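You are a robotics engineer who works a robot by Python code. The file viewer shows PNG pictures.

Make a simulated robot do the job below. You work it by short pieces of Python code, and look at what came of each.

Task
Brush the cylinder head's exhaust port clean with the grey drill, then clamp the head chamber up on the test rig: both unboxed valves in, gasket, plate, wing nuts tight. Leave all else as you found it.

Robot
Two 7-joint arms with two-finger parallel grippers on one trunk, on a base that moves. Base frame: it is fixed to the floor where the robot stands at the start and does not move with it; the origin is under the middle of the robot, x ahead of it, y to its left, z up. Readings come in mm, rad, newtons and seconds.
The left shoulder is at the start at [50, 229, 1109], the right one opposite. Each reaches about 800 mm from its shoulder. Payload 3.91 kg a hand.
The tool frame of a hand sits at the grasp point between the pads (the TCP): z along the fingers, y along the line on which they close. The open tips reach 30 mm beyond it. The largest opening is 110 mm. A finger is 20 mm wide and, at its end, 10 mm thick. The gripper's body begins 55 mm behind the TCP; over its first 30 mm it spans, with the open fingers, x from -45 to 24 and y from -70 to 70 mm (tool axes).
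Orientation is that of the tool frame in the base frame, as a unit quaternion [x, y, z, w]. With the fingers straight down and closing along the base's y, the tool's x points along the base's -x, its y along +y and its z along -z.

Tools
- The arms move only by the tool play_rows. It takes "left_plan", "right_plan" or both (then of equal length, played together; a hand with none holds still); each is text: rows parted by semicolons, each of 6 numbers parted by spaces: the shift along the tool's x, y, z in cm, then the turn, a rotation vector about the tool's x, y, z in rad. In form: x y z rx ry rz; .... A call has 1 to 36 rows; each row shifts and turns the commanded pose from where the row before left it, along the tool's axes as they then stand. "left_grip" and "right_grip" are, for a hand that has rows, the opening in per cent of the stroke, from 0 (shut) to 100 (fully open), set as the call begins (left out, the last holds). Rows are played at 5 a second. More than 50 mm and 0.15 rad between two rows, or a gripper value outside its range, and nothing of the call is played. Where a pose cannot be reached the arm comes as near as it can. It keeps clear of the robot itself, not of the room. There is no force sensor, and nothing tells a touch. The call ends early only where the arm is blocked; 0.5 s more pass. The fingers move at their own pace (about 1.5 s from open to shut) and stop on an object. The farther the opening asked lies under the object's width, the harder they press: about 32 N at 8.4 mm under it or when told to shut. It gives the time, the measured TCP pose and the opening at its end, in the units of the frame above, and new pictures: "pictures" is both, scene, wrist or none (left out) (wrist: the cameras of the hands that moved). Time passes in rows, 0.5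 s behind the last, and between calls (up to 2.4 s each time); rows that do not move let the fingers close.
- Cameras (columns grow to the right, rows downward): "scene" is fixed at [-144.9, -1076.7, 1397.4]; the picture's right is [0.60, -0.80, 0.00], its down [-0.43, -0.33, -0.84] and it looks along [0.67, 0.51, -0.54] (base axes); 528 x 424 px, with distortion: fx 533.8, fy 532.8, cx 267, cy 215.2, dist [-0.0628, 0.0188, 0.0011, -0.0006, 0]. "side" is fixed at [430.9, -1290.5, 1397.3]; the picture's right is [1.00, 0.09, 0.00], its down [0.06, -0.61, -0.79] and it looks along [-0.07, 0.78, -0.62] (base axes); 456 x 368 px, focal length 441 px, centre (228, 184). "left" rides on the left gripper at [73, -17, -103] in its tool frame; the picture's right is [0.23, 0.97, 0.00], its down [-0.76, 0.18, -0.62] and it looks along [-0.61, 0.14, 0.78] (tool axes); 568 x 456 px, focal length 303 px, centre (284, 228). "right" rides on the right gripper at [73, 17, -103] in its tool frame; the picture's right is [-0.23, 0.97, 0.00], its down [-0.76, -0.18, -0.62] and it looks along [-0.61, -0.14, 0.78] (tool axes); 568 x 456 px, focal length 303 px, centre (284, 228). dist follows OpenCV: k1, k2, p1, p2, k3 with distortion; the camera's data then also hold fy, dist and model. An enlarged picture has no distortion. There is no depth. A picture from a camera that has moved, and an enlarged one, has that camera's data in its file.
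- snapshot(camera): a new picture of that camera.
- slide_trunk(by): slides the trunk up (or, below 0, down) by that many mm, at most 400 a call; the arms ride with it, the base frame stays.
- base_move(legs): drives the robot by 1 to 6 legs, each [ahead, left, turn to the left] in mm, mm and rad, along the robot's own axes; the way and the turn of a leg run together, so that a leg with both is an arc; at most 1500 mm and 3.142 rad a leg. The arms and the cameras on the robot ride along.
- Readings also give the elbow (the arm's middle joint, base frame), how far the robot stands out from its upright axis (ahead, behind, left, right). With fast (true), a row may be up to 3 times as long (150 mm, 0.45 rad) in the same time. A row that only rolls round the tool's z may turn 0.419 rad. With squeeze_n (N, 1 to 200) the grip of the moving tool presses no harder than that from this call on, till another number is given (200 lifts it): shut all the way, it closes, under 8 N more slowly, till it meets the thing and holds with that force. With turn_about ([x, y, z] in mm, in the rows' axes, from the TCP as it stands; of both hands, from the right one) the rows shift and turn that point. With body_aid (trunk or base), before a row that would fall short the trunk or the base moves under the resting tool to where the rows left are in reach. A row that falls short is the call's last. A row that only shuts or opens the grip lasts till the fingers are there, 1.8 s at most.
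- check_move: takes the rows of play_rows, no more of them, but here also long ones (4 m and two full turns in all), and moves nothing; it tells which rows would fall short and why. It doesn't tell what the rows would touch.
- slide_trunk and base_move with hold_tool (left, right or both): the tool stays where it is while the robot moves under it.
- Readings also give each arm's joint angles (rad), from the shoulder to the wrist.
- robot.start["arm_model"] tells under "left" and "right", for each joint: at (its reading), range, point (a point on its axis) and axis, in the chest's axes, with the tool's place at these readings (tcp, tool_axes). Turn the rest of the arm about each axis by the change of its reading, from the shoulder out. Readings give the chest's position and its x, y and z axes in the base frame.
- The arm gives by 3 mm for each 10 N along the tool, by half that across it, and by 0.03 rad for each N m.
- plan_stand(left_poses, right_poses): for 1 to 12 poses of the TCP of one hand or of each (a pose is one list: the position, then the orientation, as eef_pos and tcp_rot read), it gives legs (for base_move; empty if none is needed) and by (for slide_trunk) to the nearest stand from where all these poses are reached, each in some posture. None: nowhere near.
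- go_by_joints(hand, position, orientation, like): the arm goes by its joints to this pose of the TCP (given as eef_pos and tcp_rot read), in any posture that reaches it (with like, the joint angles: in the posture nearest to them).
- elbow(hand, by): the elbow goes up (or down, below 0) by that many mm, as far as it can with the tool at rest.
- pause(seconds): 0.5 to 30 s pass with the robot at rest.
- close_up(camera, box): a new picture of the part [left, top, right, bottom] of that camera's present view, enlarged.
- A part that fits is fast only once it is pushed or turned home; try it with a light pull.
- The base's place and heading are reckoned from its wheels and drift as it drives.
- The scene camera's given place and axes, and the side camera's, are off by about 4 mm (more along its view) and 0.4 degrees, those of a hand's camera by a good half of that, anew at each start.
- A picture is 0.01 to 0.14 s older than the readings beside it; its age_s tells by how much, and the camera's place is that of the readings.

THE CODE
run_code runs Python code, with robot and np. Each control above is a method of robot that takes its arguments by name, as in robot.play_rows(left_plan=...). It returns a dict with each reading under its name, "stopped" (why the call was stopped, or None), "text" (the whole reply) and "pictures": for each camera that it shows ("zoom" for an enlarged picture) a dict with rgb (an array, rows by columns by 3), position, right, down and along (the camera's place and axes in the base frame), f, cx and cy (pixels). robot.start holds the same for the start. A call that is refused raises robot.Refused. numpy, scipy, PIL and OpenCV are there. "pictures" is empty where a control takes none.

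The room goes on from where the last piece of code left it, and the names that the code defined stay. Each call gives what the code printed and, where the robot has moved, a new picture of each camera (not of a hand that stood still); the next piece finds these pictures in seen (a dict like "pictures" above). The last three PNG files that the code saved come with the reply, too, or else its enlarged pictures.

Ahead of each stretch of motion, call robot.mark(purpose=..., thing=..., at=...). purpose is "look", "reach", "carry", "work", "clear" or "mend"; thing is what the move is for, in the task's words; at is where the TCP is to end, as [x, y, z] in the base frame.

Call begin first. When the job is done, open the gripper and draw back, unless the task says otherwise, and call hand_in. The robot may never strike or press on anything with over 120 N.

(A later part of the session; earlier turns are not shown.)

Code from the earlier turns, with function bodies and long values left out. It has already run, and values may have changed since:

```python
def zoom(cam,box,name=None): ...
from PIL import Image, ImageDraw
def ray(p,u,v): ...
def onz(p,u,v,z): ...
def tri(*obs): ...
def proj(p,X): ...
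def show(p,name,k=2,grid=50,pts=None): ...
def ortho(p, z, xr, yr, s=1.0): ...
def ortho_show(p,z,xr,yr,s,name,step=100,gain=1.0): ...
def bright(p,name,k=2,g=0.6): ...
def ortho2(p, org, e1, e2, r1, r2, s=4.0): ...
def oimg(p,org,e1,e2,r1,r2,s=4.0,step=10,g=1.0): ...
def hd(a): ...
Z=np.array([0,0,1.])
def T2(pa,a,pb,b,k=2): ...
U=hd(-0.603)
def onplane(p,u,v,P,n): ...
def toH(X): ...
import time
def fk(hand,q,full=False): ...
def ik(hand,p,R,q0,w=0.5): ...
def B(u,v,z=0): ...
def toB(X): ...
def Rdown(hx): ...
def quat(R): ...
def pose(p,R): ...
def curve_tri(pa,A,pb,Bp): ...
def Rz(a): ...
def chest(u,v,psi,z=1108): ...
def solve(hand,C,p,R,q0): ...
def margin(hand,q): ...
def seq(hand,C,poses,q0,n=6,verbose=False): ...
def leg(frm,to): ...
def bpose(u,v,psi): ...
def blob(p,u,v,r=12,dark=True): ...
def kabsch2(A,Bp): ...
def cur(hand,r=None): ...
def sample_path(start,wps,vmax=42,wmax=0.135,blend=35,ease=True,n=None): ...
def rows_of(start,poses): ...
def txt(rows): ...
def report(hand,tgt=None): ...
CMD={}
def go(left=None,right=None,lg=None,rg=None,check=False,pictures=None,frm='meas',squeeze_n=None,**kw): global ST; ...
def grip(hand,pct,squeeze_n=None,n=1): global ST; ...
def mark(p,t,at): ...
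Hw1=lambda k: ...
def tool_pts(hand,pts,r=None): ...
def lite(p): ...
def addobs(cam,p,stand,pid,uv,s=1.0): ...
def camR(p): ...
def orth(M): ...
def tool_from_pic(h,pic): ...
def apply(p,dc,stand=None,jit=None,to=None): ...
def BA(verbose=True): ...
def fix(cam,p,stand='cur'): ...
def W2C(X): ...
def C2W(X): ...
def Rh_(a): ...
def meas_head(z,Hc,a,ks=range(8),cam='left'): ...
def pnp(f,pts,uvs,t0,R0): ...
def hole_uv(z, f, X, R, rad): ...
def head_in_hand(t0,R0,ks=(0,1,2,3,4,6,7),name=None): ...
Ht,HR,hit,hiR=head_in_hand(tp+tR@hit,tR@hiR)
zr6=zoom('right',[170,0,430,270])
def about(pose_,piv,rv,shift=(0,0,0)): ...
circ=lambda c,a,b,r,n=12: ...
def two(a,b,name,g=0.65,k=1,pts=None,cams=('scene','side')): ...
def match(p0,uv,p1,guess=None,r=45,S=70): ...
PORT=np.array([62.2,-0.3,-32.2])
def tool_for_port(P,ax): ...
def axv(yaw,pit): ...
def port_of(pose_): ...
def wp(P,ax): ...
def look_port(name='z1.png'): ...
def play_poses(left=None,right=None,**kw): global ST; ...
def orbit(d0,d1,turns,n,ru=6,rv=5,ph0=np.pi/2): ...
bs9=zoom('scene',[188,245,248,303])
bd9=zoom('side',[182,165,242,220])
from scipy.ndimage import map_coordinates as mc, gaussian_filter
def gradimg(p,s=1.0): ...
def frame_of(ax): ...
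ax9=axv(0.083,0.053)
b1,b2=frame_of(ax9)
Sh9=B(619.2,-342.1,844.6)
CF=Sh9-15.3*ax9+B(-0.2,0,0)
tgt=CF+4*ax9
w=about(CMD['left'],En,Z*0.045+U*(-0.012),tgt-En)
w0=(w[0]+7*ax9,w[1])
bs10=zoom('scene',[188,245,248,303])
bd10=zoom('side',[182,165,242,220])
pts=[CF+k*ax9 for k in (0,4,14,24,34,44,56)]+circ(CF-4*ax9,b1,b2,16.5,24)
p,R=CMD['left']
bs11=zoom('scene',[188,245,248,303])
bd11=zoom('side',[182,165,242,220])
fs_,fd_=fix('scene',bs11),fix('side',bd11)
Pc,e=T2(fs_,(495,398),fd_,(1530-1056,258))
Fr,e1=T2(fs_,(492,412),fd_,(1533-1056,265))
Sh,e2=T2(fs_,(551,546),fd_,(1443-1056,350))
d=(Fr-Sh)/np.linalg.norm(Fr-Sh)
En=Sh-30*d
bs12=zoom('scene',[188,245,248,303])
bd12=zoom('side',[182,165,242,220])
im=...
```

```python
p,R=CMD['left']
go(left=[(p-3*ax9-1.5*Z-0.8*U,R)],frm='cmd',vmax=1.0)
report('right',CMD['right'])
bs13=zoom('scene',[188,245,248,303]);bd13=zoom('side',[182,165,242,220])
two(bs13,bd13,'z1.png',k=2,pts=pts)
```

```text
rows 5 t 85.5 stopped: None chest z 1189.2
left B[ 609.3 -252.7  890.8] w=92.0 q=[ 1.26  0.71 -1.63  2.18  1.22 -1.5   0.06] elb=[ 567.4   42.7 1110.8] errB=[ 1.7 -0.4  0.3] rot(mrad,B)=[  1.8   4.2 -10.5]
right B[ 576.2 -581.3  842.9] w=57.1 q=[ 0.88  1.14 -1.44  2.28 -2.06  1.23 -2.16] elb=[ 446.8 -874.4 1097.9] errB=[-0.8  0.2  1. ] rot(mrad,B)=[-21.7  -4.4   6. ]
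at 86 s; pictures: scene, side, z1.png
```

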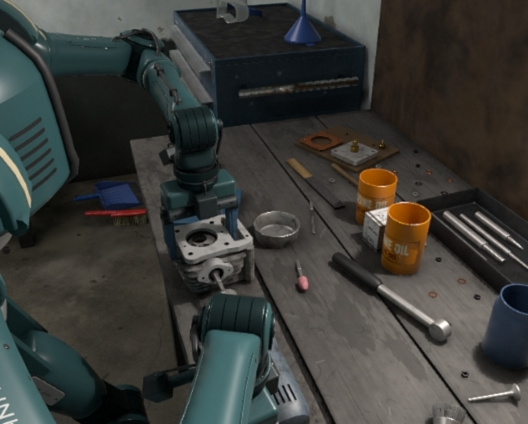

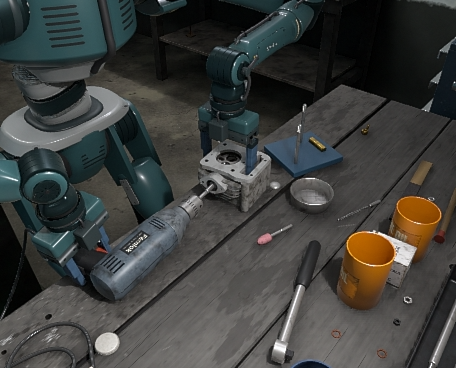

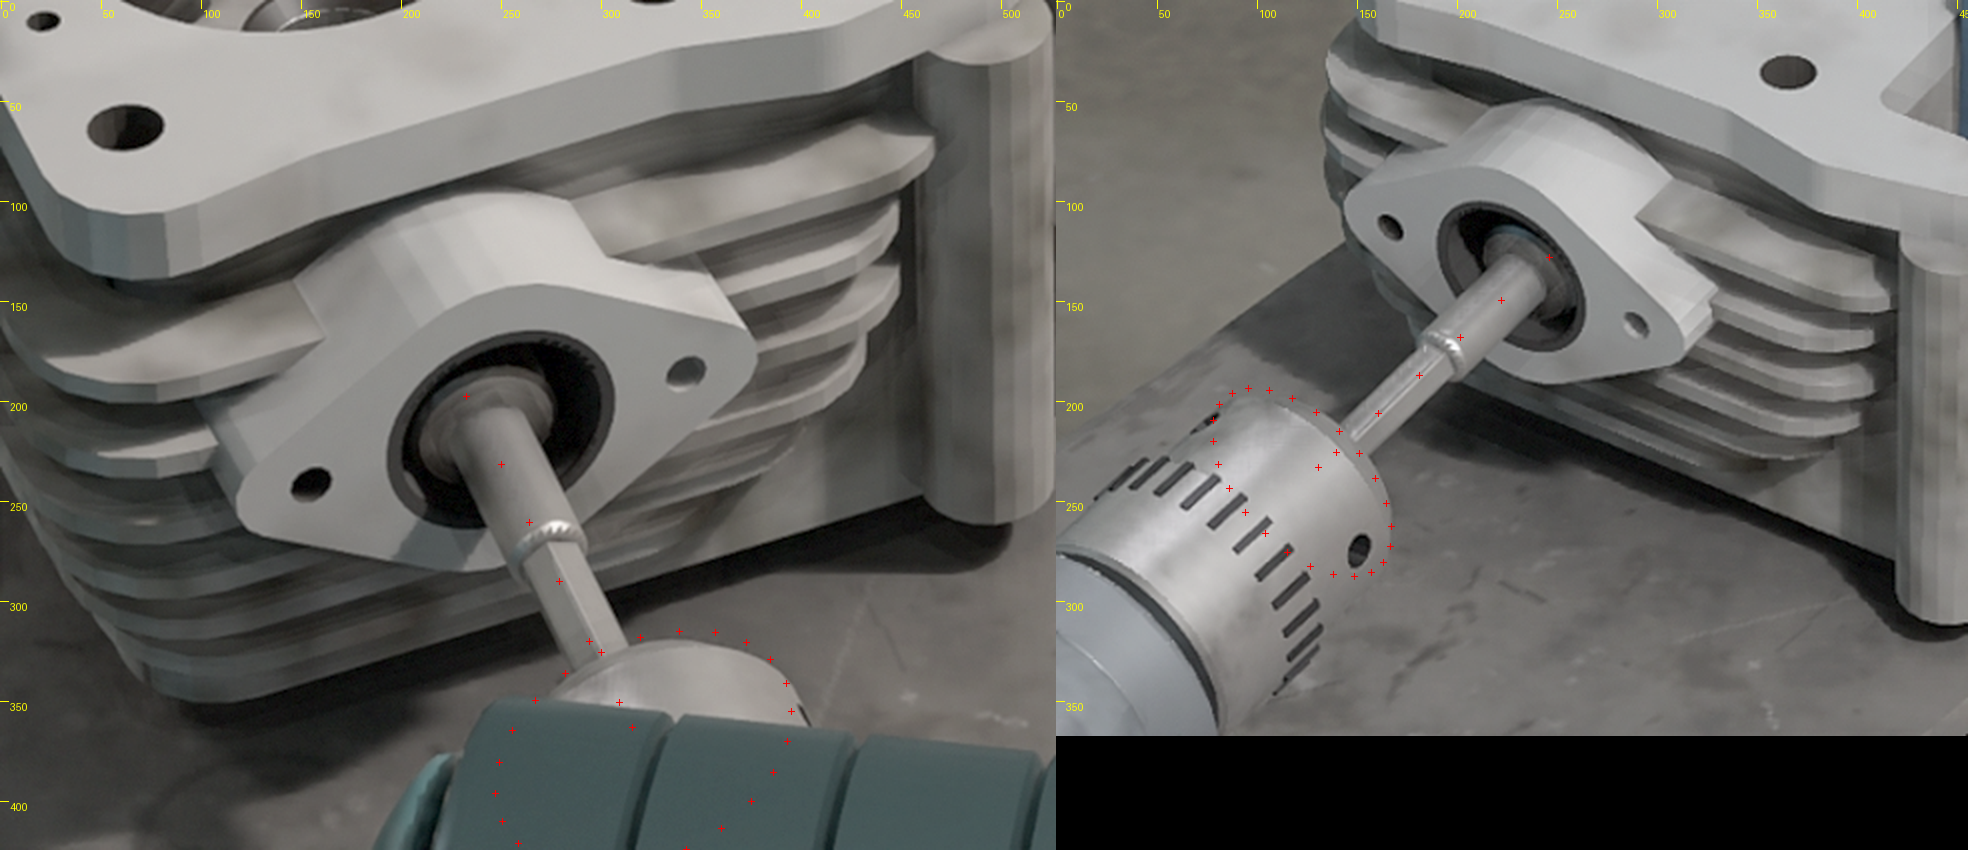

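```python
p,R=CMD['left']
go(left=[(p-8*ax9+0.6*Z+0.5*U,R)],frm='cmd',vmax=2.0)
report('right',CMD['right'])
bs14=zoom('scene',[188,245,248,303]);bd14=zoom('side',[182,165,242,220])
two(bs14,bd14,'z1.png',k=2,pts=pts)
```

```text
rows 6 t 89.7 stopped: None chest z 1189.2
left B[ 611.  -258.9  891. ] w=92.0 q=[ 1.26  0.68 -1.63  2.17  1.23 -1.51  0.07] elb=[ 572.5   36.5 1110.4] errB=[2.2 1.5 0.3] rot(mrad,B)=[  2.8   1.6 -10.5]
right B[ 576.2 -581.3  842.9] w=57.1 q=[ 0.88  1.14 -1.44  2.28 -2.06  1.23 -2.16] elb=[ 446.6 -874.1 1096. ] errB=[-0.8  0.2  1. ] rot(mrad,B)=[-21.7  -4.4   6. ]
at 90 s; pictures: scene, left, side, z1.png
```

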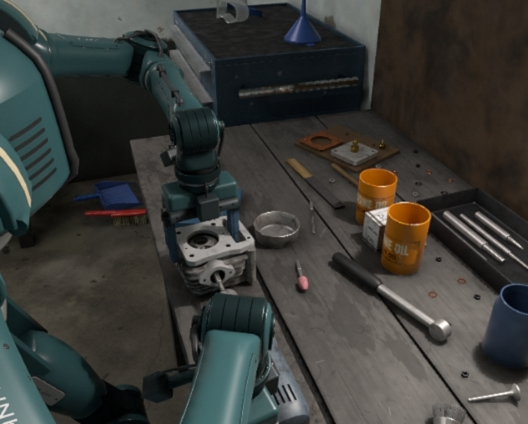

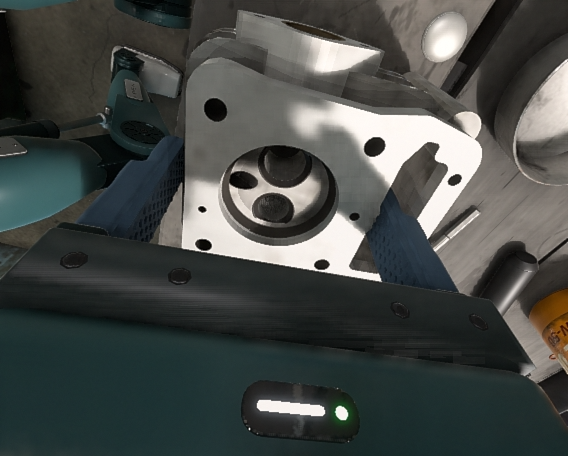

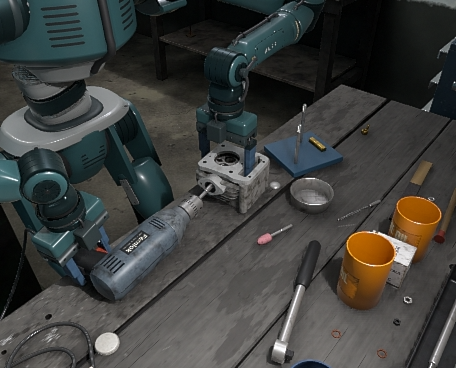

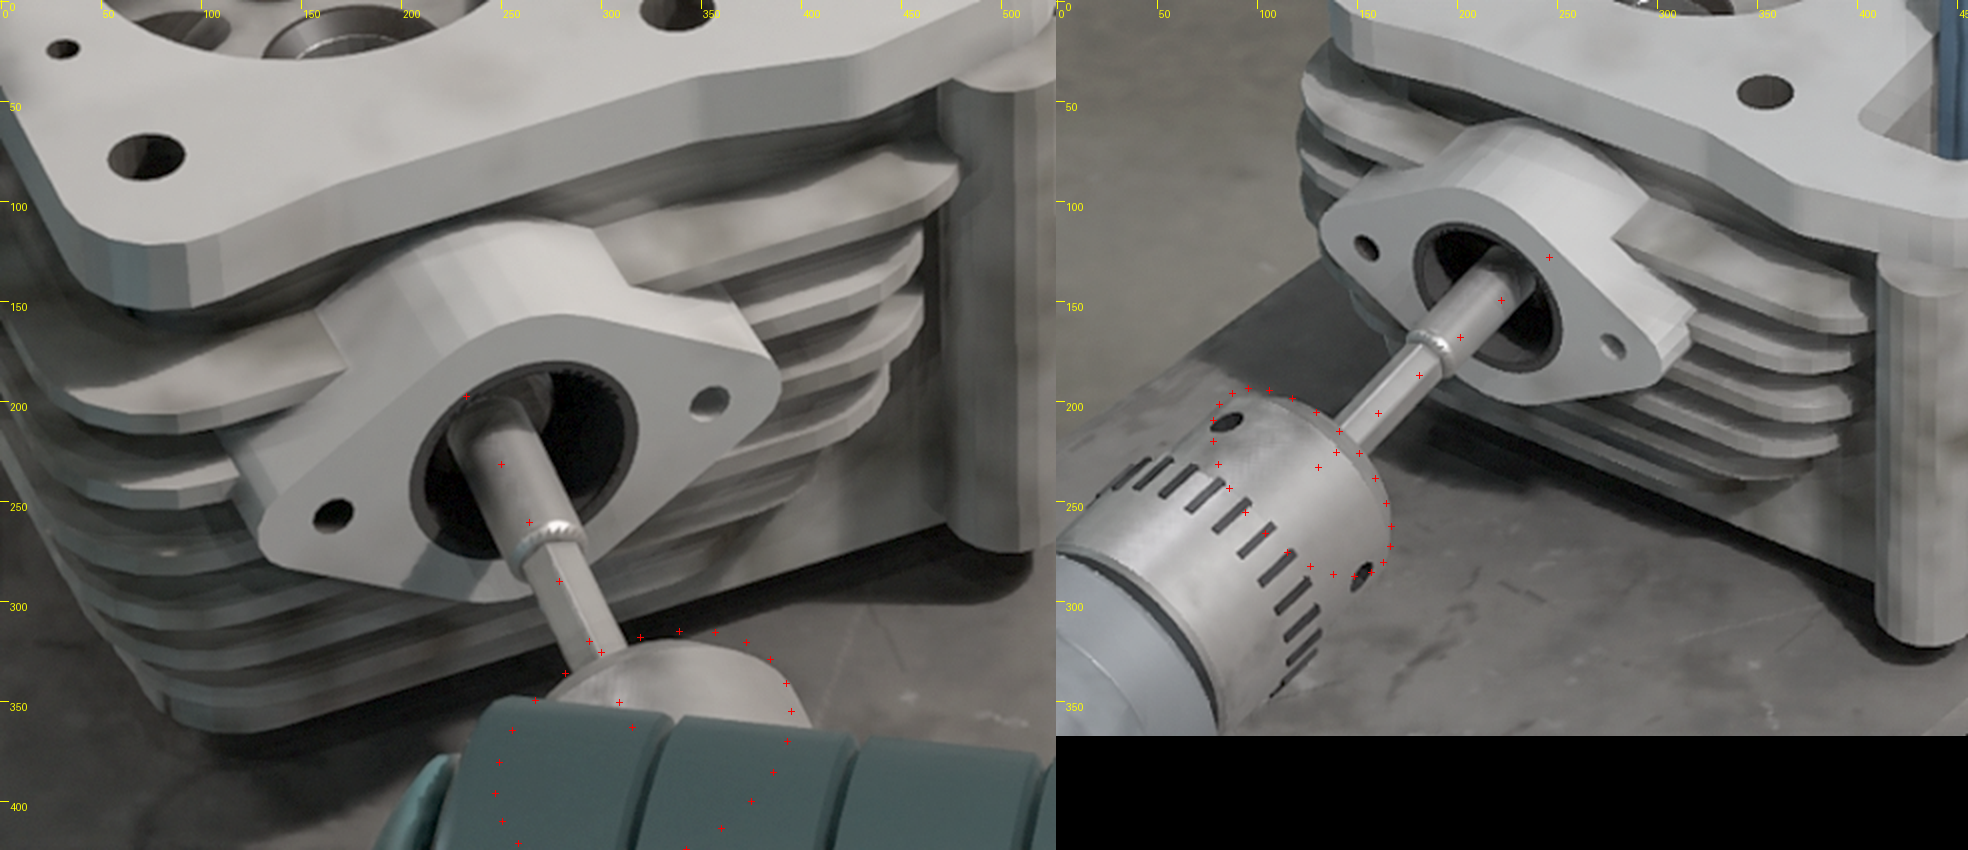

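```python
q1=zoom('left',[243,180,303,232]);h1=zoom('side',[198,178,222,200])
p,R=CMD['left']
go(left=[(p-7*ax9+0.4*Z,R)],frm='cmd',vmax=1.6)
report('right',CMD['right'])
bs15=zoom('scene',[188,245,248,303]);bd15=zoom('side',[182,165,242,220])
two(bs15,bd15,'z1.png',k=2,pts=pts)
q2=zoom('left',[243,180,303,232]);two(q1,q2,'z2.png',g=0.45)
```

```text
rows 6 t 94.1 stopped: None chest z 1189.2
left B[ 611.8 -265.9  890.6] w=92.0 q=[ 1.25  0.65 -1.63  2.15  1.22 -1.52  0.08] elb=[ 580.3   30.7 1107.2] errB=[ 2.5  1.4 -0.1] rot(mrad,B)=[  8.3  -0.8 -10.5]
right B[ 576.4 -581.7  842.7] w=57.1 q=[ 0.88  1.14 -1.44  2.28 -2.06  1.23 -2.16] elb=[ 444.2 -874.7 1094.9] errB=[-0.6 -0.2  0.8] rot(mrad,B)=[-22.8  -7.7  14. ]
at 95 s; pictures: scene, left, side, z1.png, z2.png
```

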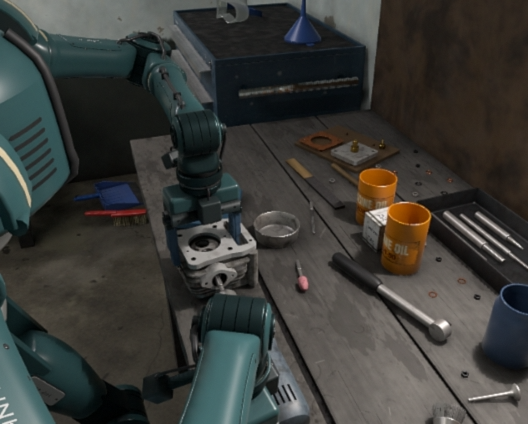

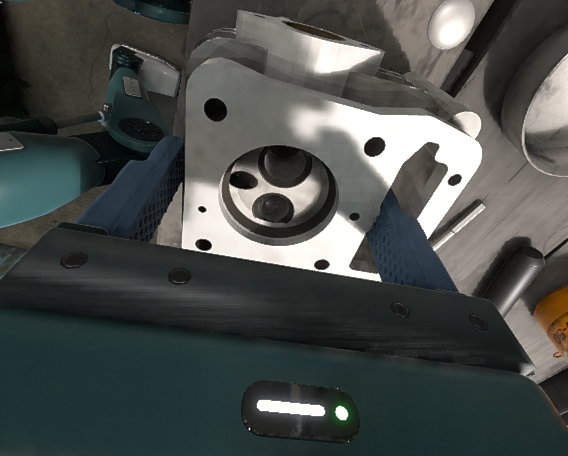

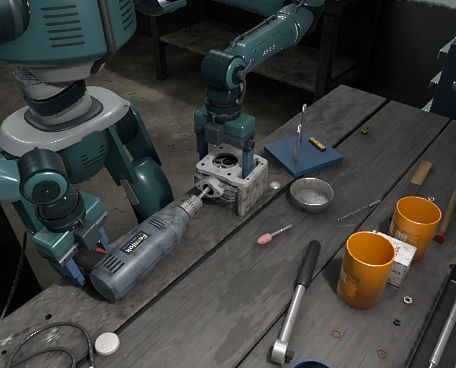

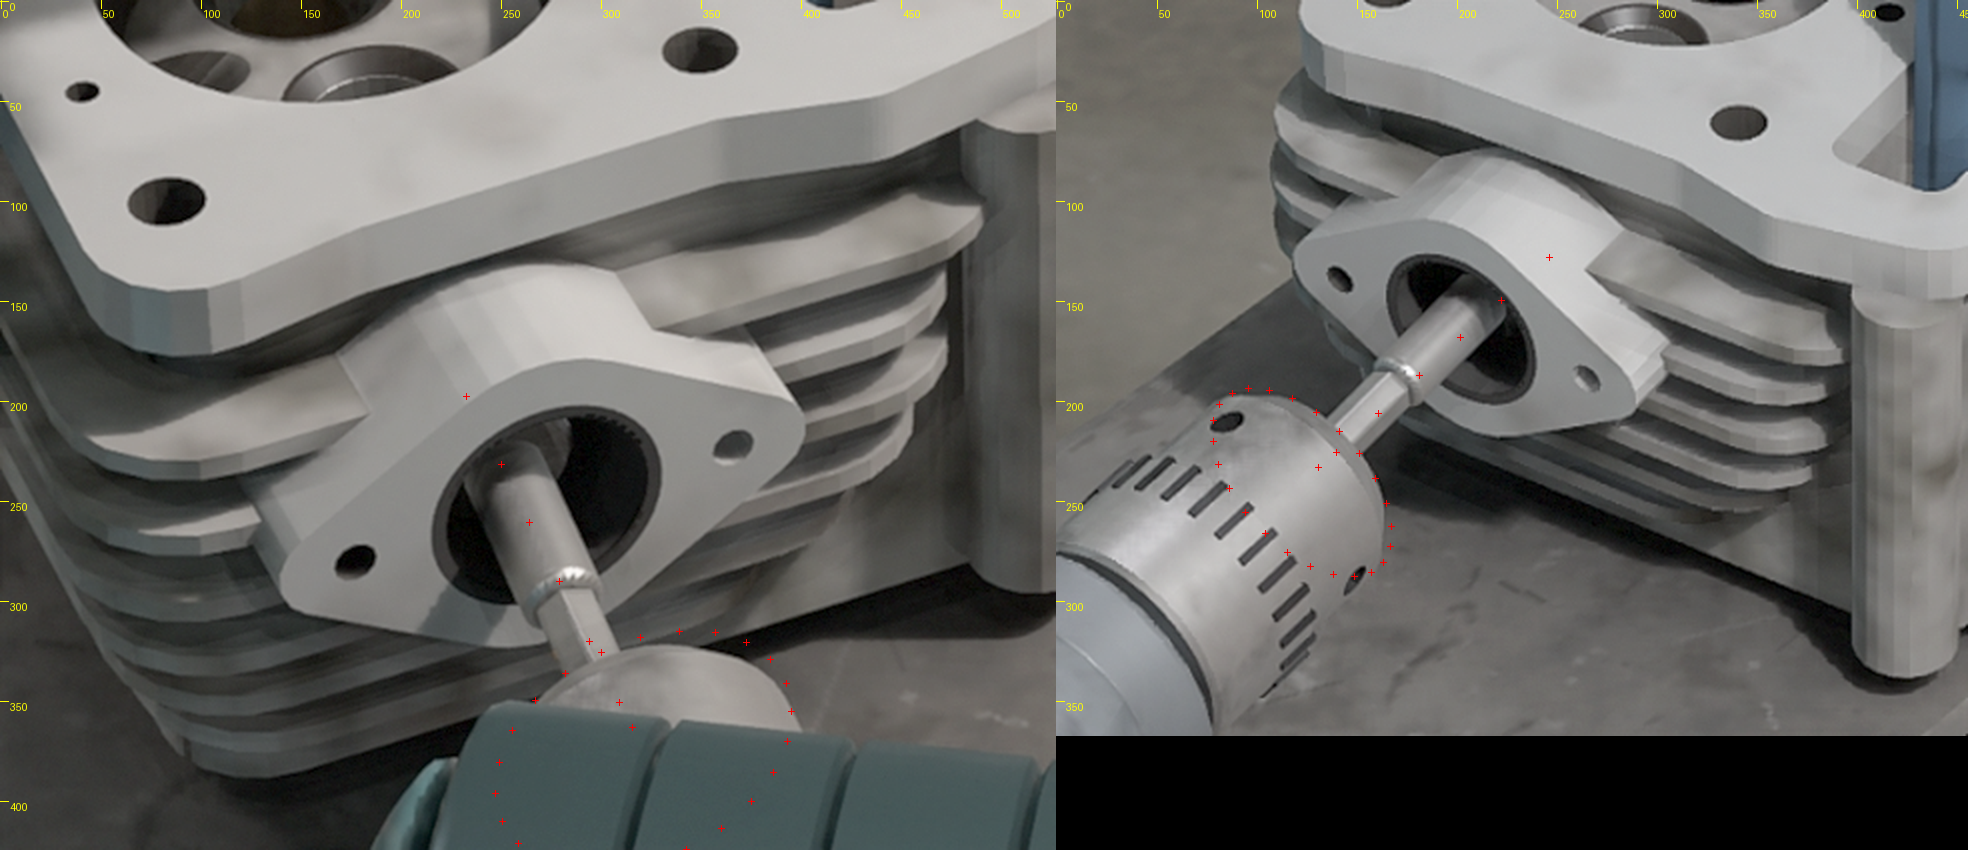

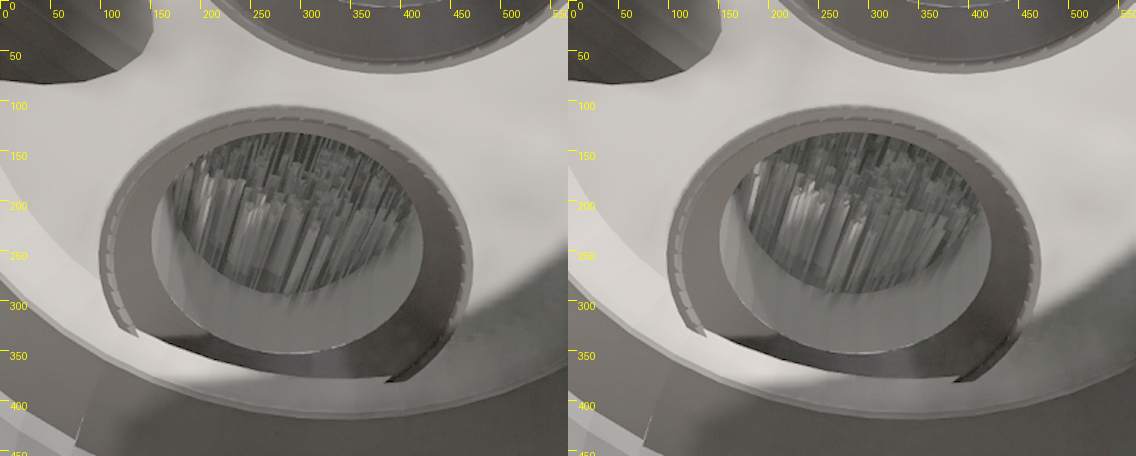

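```python
p,R=CMD['left']
go(left=[(p-10*ax9+0.5*Z,R)],frm='cmd',vmax=1.8)
report('right',CMD['right'])
bs16=zoom('scene',[188,245,248,303]);bd16=zoom('side',[182,165,242,220])
two(bs16,bd16,'z1.png',k=2,pts=pts)
```

```text
rows 7 t 99.6 stopped: None chest z 1189.1
left B[ 612.1 -274.2  891.2] w=91.9 q=[ 1.25  0.62 -1.63  2.13  1.22 -1.54  0.11] elb=[ 584.6   18.5 1106.3] errB=[1.9 3.  0.5] rot(mrad,B)=[20.9 -2.  -3.3]
right B[ 575.4 -585.4  840.2] w=57.7 q=[ 0.88  1.15 -1.45  2.28 -2.05  1.23 -2.17] elb=[ 443.9 -875.6 1099.7] errB=[-1.6 -3.9 -1.7] rot(mrad,B)=[-23.1  -1.   10.2]
at 100 s; pictures: scene, left, side, z1.png
```

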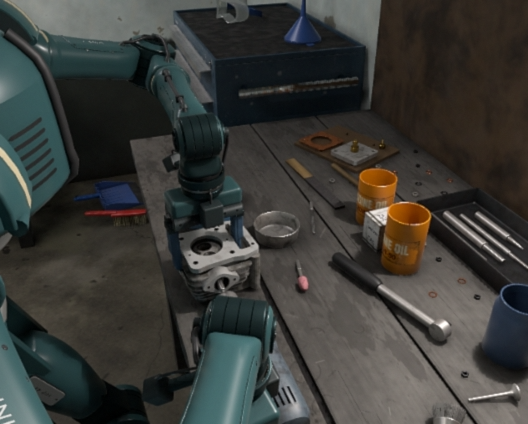

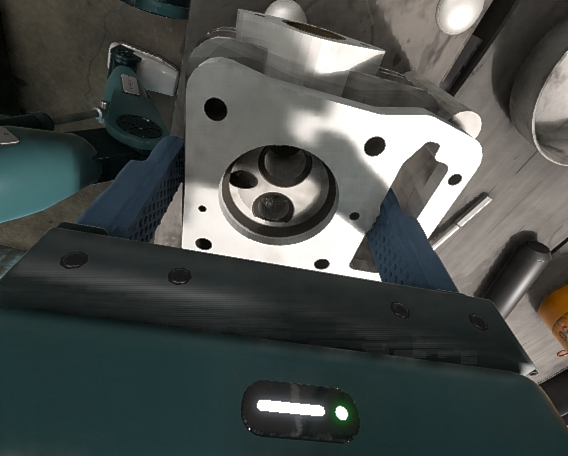

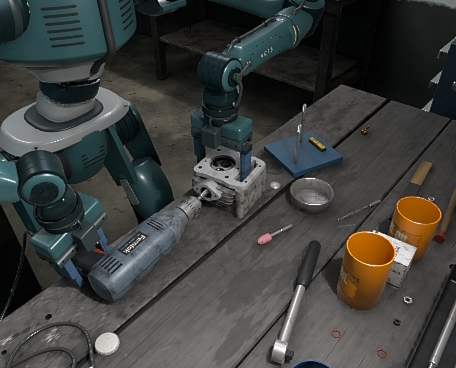

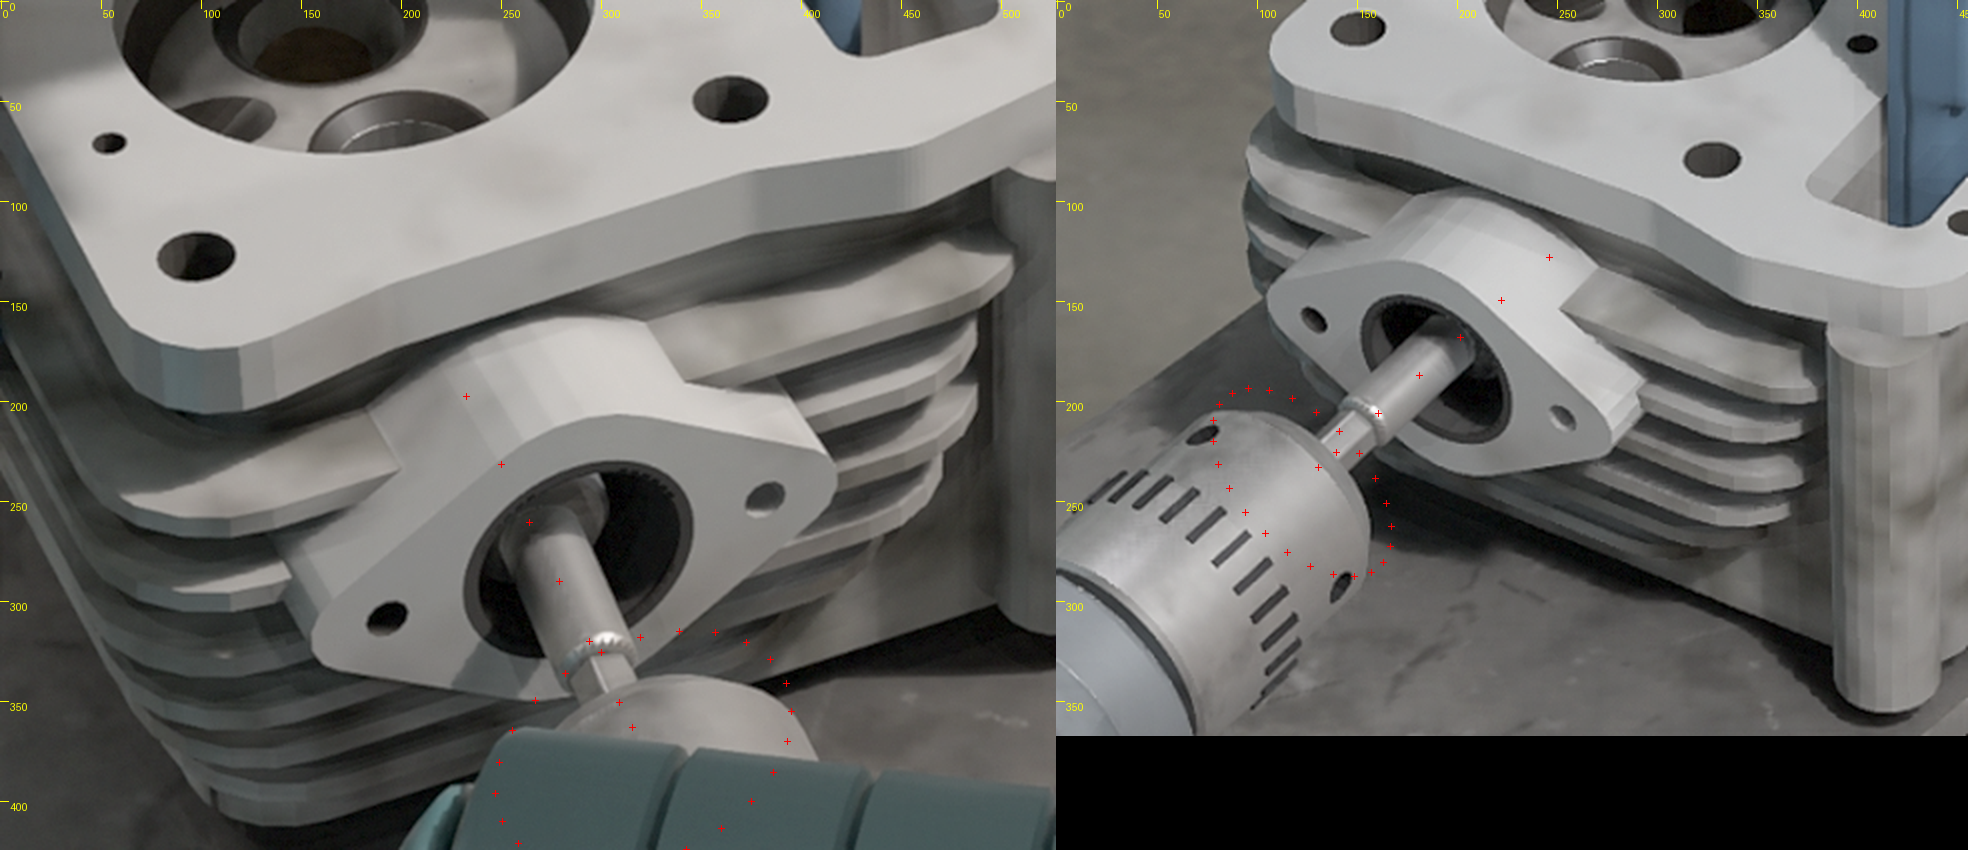

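```python
p,R=CMD['left']
go(left=[(p+14*ax9+0.3*Z,R)],frm='cmd',vmax=3.5)
report('right',CMD['right'])
ims=[];t0=time.time()
for i in range(6):
    z=zoom('side',[178,175,218,212]);ims.append(z['rgb'][::2,::2]);print(z['age_s'],round(time.time()-t0,2))
    if i in (2,4):
        r=robot.pause(seconds=0.53 if i==2 else 0.71);print('clock',r['clock'])
im=np.vstack([np.hstack(ims[:3]),np.hstack(ims[3:])])
Image.fromarray((255*(im/255.)**.65).astype(np.uint8)).resize((im.shape[1]*2,im.shape[0]*2),Image.LANCZOS).save('z1.png')
zr8=zoom('right',[120,0,430,280]);bright(zr8,'z2.png',g=0.5)
```

```text
rows 6 t 103.6 stopped: None chest z 1188.3
left B[ 611.9 -262.1  891.6] w=91.9 q=[ 1.26  0.67 -1.63  2.16  1.23 -1.51  0.09] elb=[ 576.4   32.2 1109. ] errB=[ 2.9  1.2 -0.1] rot(mrad,B)=[ 5.7 -1.9 -6.1]
right B[ 577.4 -581.   842.3] w=57.6 q=[ 0.88  1.15 -1.44  2.28 -2.05  1.22 -2.17] elb=[ 444.8 -875.8 1096.8] errB=[0.4 0.6 0.4] rot(mrad,B)=[-11.6  -3.   12. ]
0.068 1.12
0.081 1.9
0.084 2.77
clock 104.4
0.077 6.46
0.08 8.18
clock 105.3
0.063 12.24
at 106 s; pictures: scene, left, side, z1.png, z2.png
```

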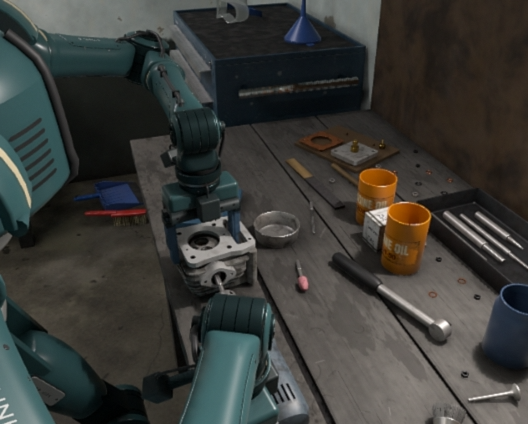

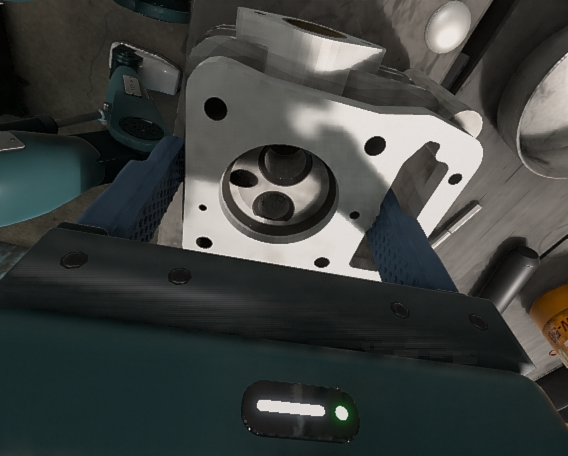

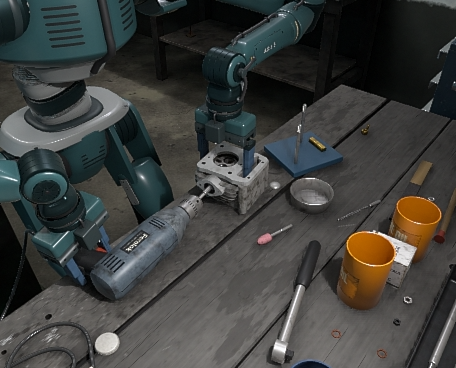

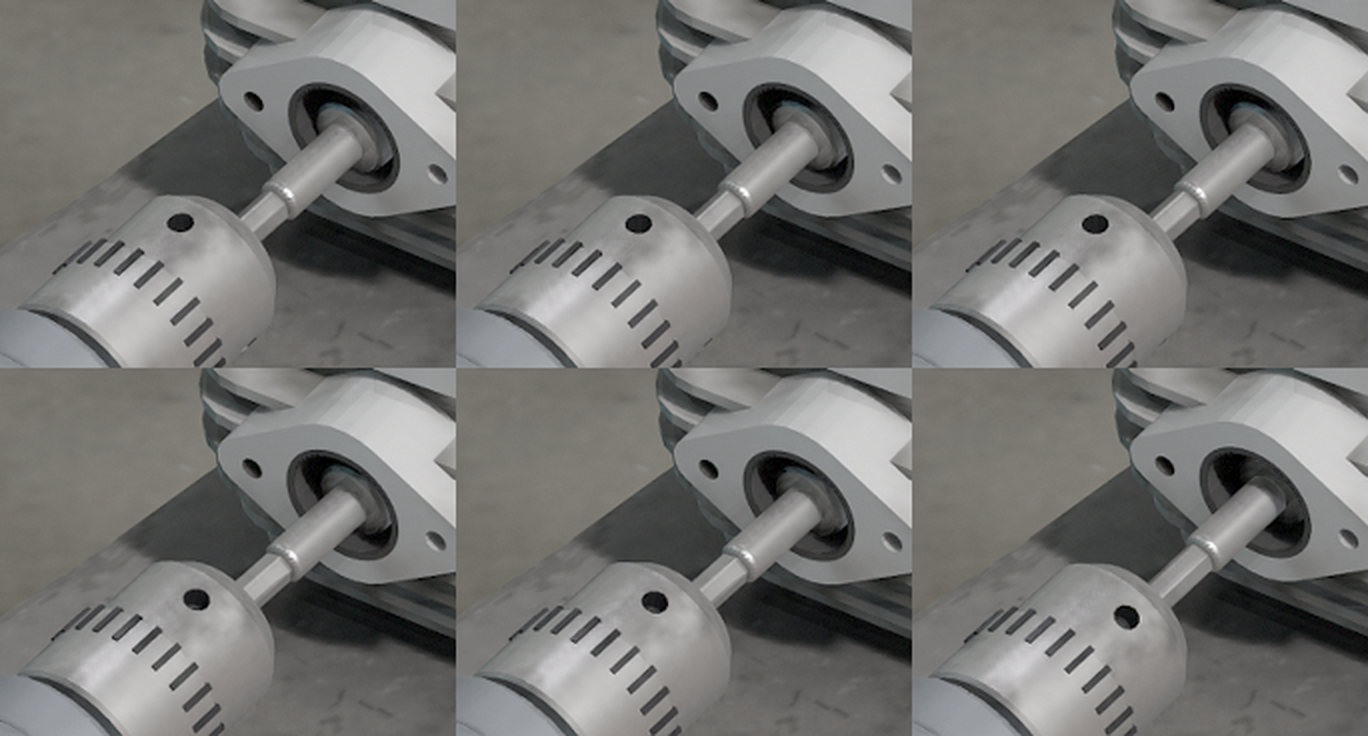

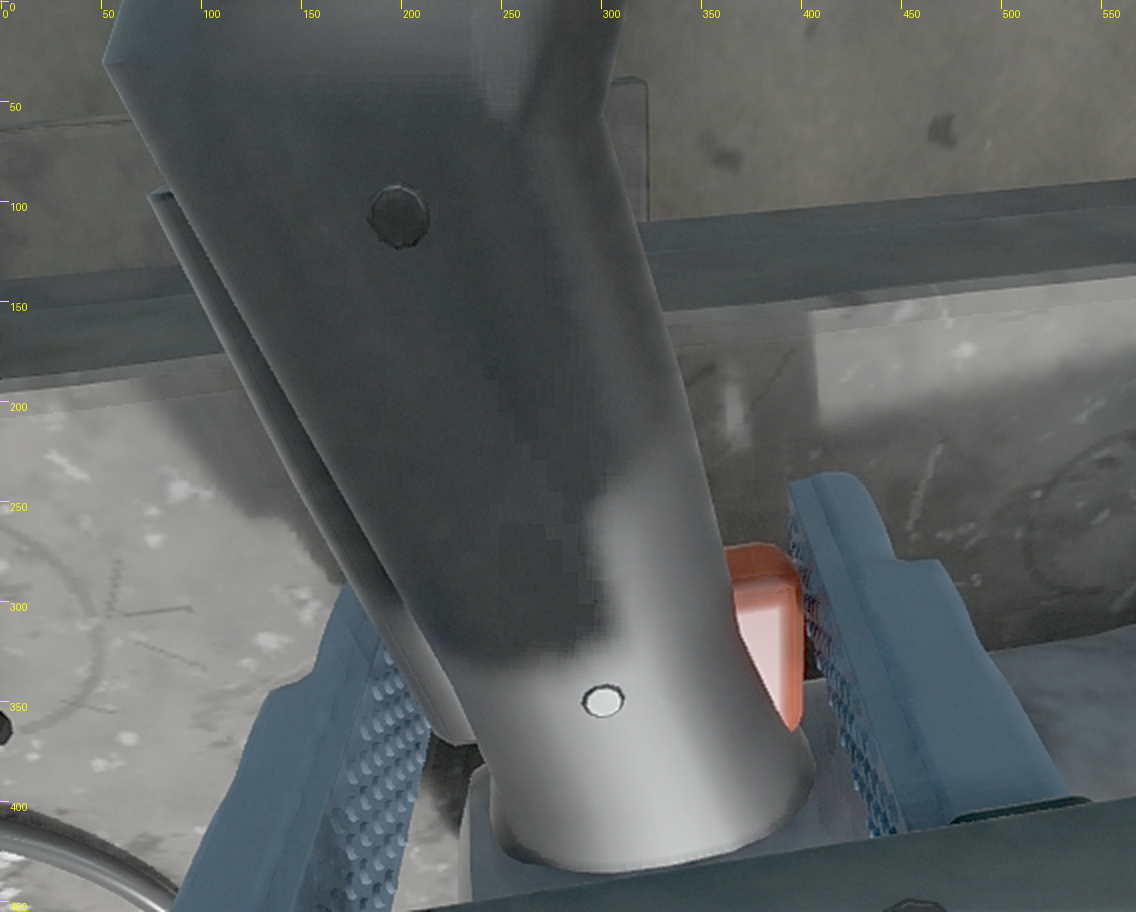

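```python
bs17=zoom('scene',[188,245,248,303]);bd17=zoom('side',[182,165,242,220])
two(bs17,bd17,'z1.png',k=2,pts=pts)
def toolortho(cam,z,zz,r1,r2,s=8,g=0.5):
    f=fix(cam,z);tp,tR=tool_from_pic(cam,z);return oimg(f,tp+tR[:,2]*zz,tR[:,1],-tR[:,0],r1,r2,s=s,g=g,step=5)
a=toolortho('right',zr6,51.5,(-40,45),(-50,25));b=toolortho('right',zr8,7,(-40,45),(-50,25))
Image.fromarray(np.hstack([a,b])).save('z2.png')
bright(zoom('left',[243,180,303,232]),'z3.png',g=0.45,k=1)
```

```text
at 109 s; pictures: z1.png, z2.png, z3.png
```

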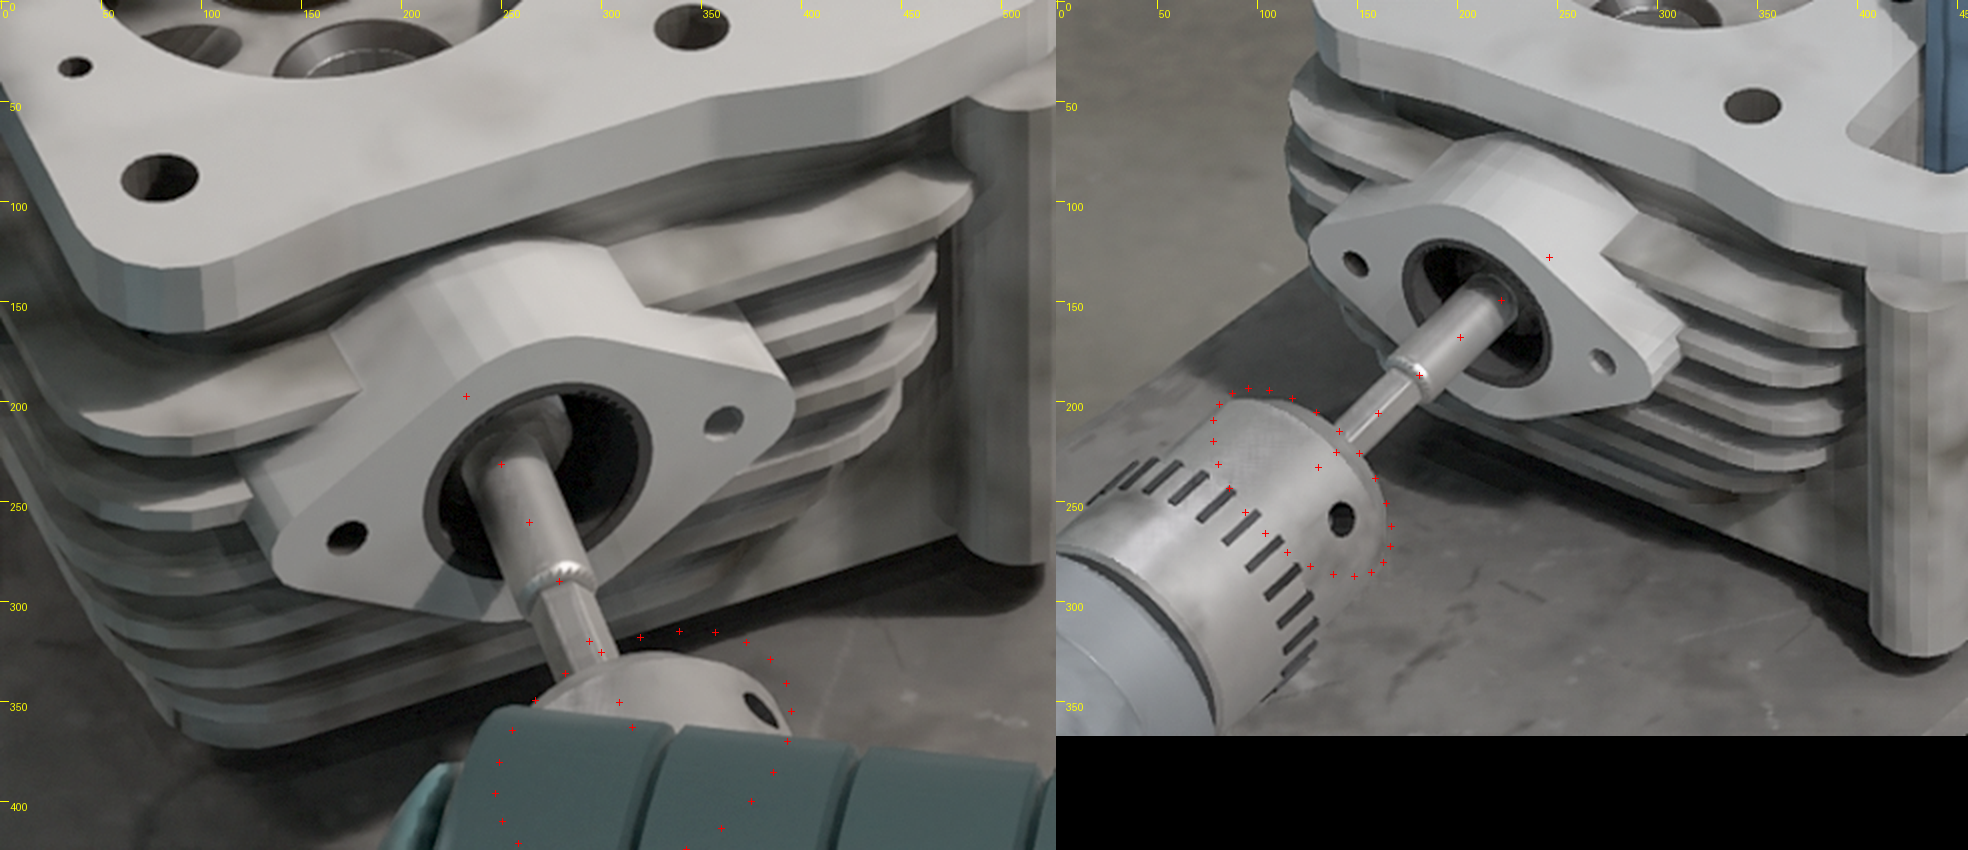

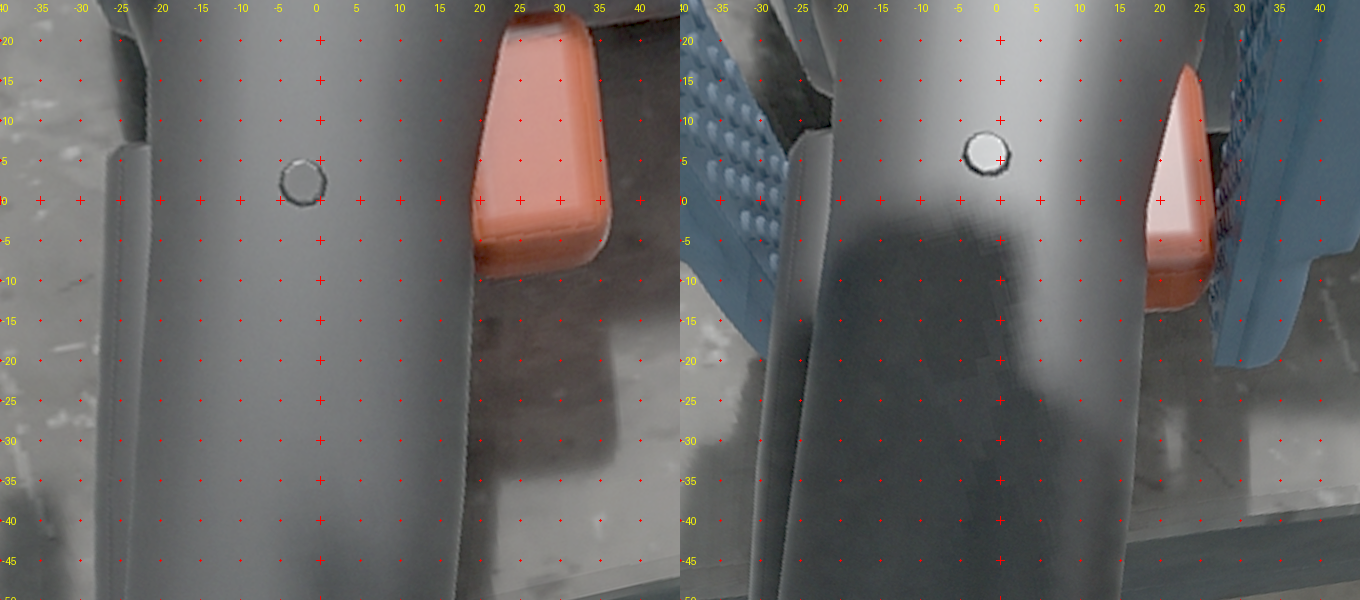

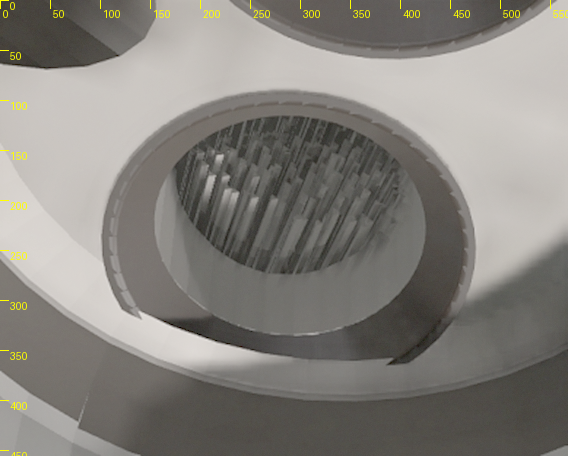

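```python
def fit_chuck(ps_,pd_,C0_,ax_):
    # fits the front rim of the chuck to edges in both views
    b1,b2=frame_of(ax_);F=[fix('scene',ps_),fix('side',pd_)];G=[gradimg(p,1.2) for p in (ps_,pd_)]
    def rim(C,f):
        th=np.linspace(0,2*np.pi,72,endpoint=False);P=np.array([proj(f,C-4*ax_+16.5*(np.cos(t)*b1+np.sin(t)*b2)) for t in th])
        c=proj(f,C-4*ax_);fw=proj(f,C+6*ax_)-c;fw/=np.linalg.norm(fw);n=P-c;n/=np.linalg.norm(n,axis=1)[:,None]
        m=(n@fw>0.1)&(np.abs(n@np.array([-fw[1],fw[0]]))>0.45);return P[m],n[m]
    def sc(d):
        s=0
        for f,(gx,gy) in zip(F,G):
            P,n=rim(C0_+d,f);v=-(mc(gx,P.T[::-1],order=1)*n[:,0]+mc(gy,P.T[::-1],order=1)*n[:,1]);s+=np.sqrt(np.clip(v,0,None)).mean()
        return s
    best=max(((sc(B(a,b,c)),a,b,c) for a in np.arange(-3,3.1,1) for b in np.arange(-5,3.1,1) for c in np.arange(-4,3.1,1)))
    from scipy.optimize import minimize
    d0=B(*best[1:]);o=minimize(lambda d:-sc(d),d0,method='Nelder-Mead',options=dict(initial_simplex=d0+np.vstack([np.zeros(3),np.eye(3)*.5])))
    return C0_+o.x,-o.fun
for n,(a,b) in {'9':(bs9,bd9),'14':(bs14,bd14),'17':(bs17,bd17)}.items():
    C,s=fit_chuck(a,b,CF,ax9);print(n,toB(C),round(s,2))
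C17=C
fs_,fd_=fix('scene',bs17),fix('side',bd17)
Pc,e=T2(fs_,(538,481),fd_,(1477-1056,313));Sh,e2=T2(fs_,(560,592),fd_,(1411-1056,377));print(toB(Pc),toB(Sh),e,e2)
tp,tR=tool_from_pic('left',seen['left'])
Ht,HR,hit,hiR=head_in_hand(tp+tR@hit,tR@hiR);print('port by hand',toB(Ht+HR@PORT),'axis',toB(-HR[:,0])*1000)
two(bs17,bd17,'z1.png',k=2,pts=[C17+k*ax9 for k in (0,23,33,45,55)]+circ(C17-4*ax9,b1,b2,16.5,24)+circ(C17+45*ax9,b1,b2,8.5,24))
```

```text
9 [ 620.5 -359.8  845.2] 0.38
14 [ 619.1 -355.7  841.7] 0.48
17 [ 617.6 -354.1  839.1] 0.53
[ 619.  -321.5  849.6] [ 617.9 -335.   845.2] [0.2, 0.2] [0.3, 0.3]
head B [ 611.5 -261.2  884.8] tilt [  4.2 -41.9] yaw -82.0 rms 0.16 | in tool [ 0.4 -0.1  8.2] [ 0.4 33.6 -0.6] [4.2 4.  3.9 4.1 2.3 2.7 1.7]
port by hand [ 619.7 -321.4  850. ] axis [-138.5  989.5   42.1]
at 111 s; pictures: z1.png
```

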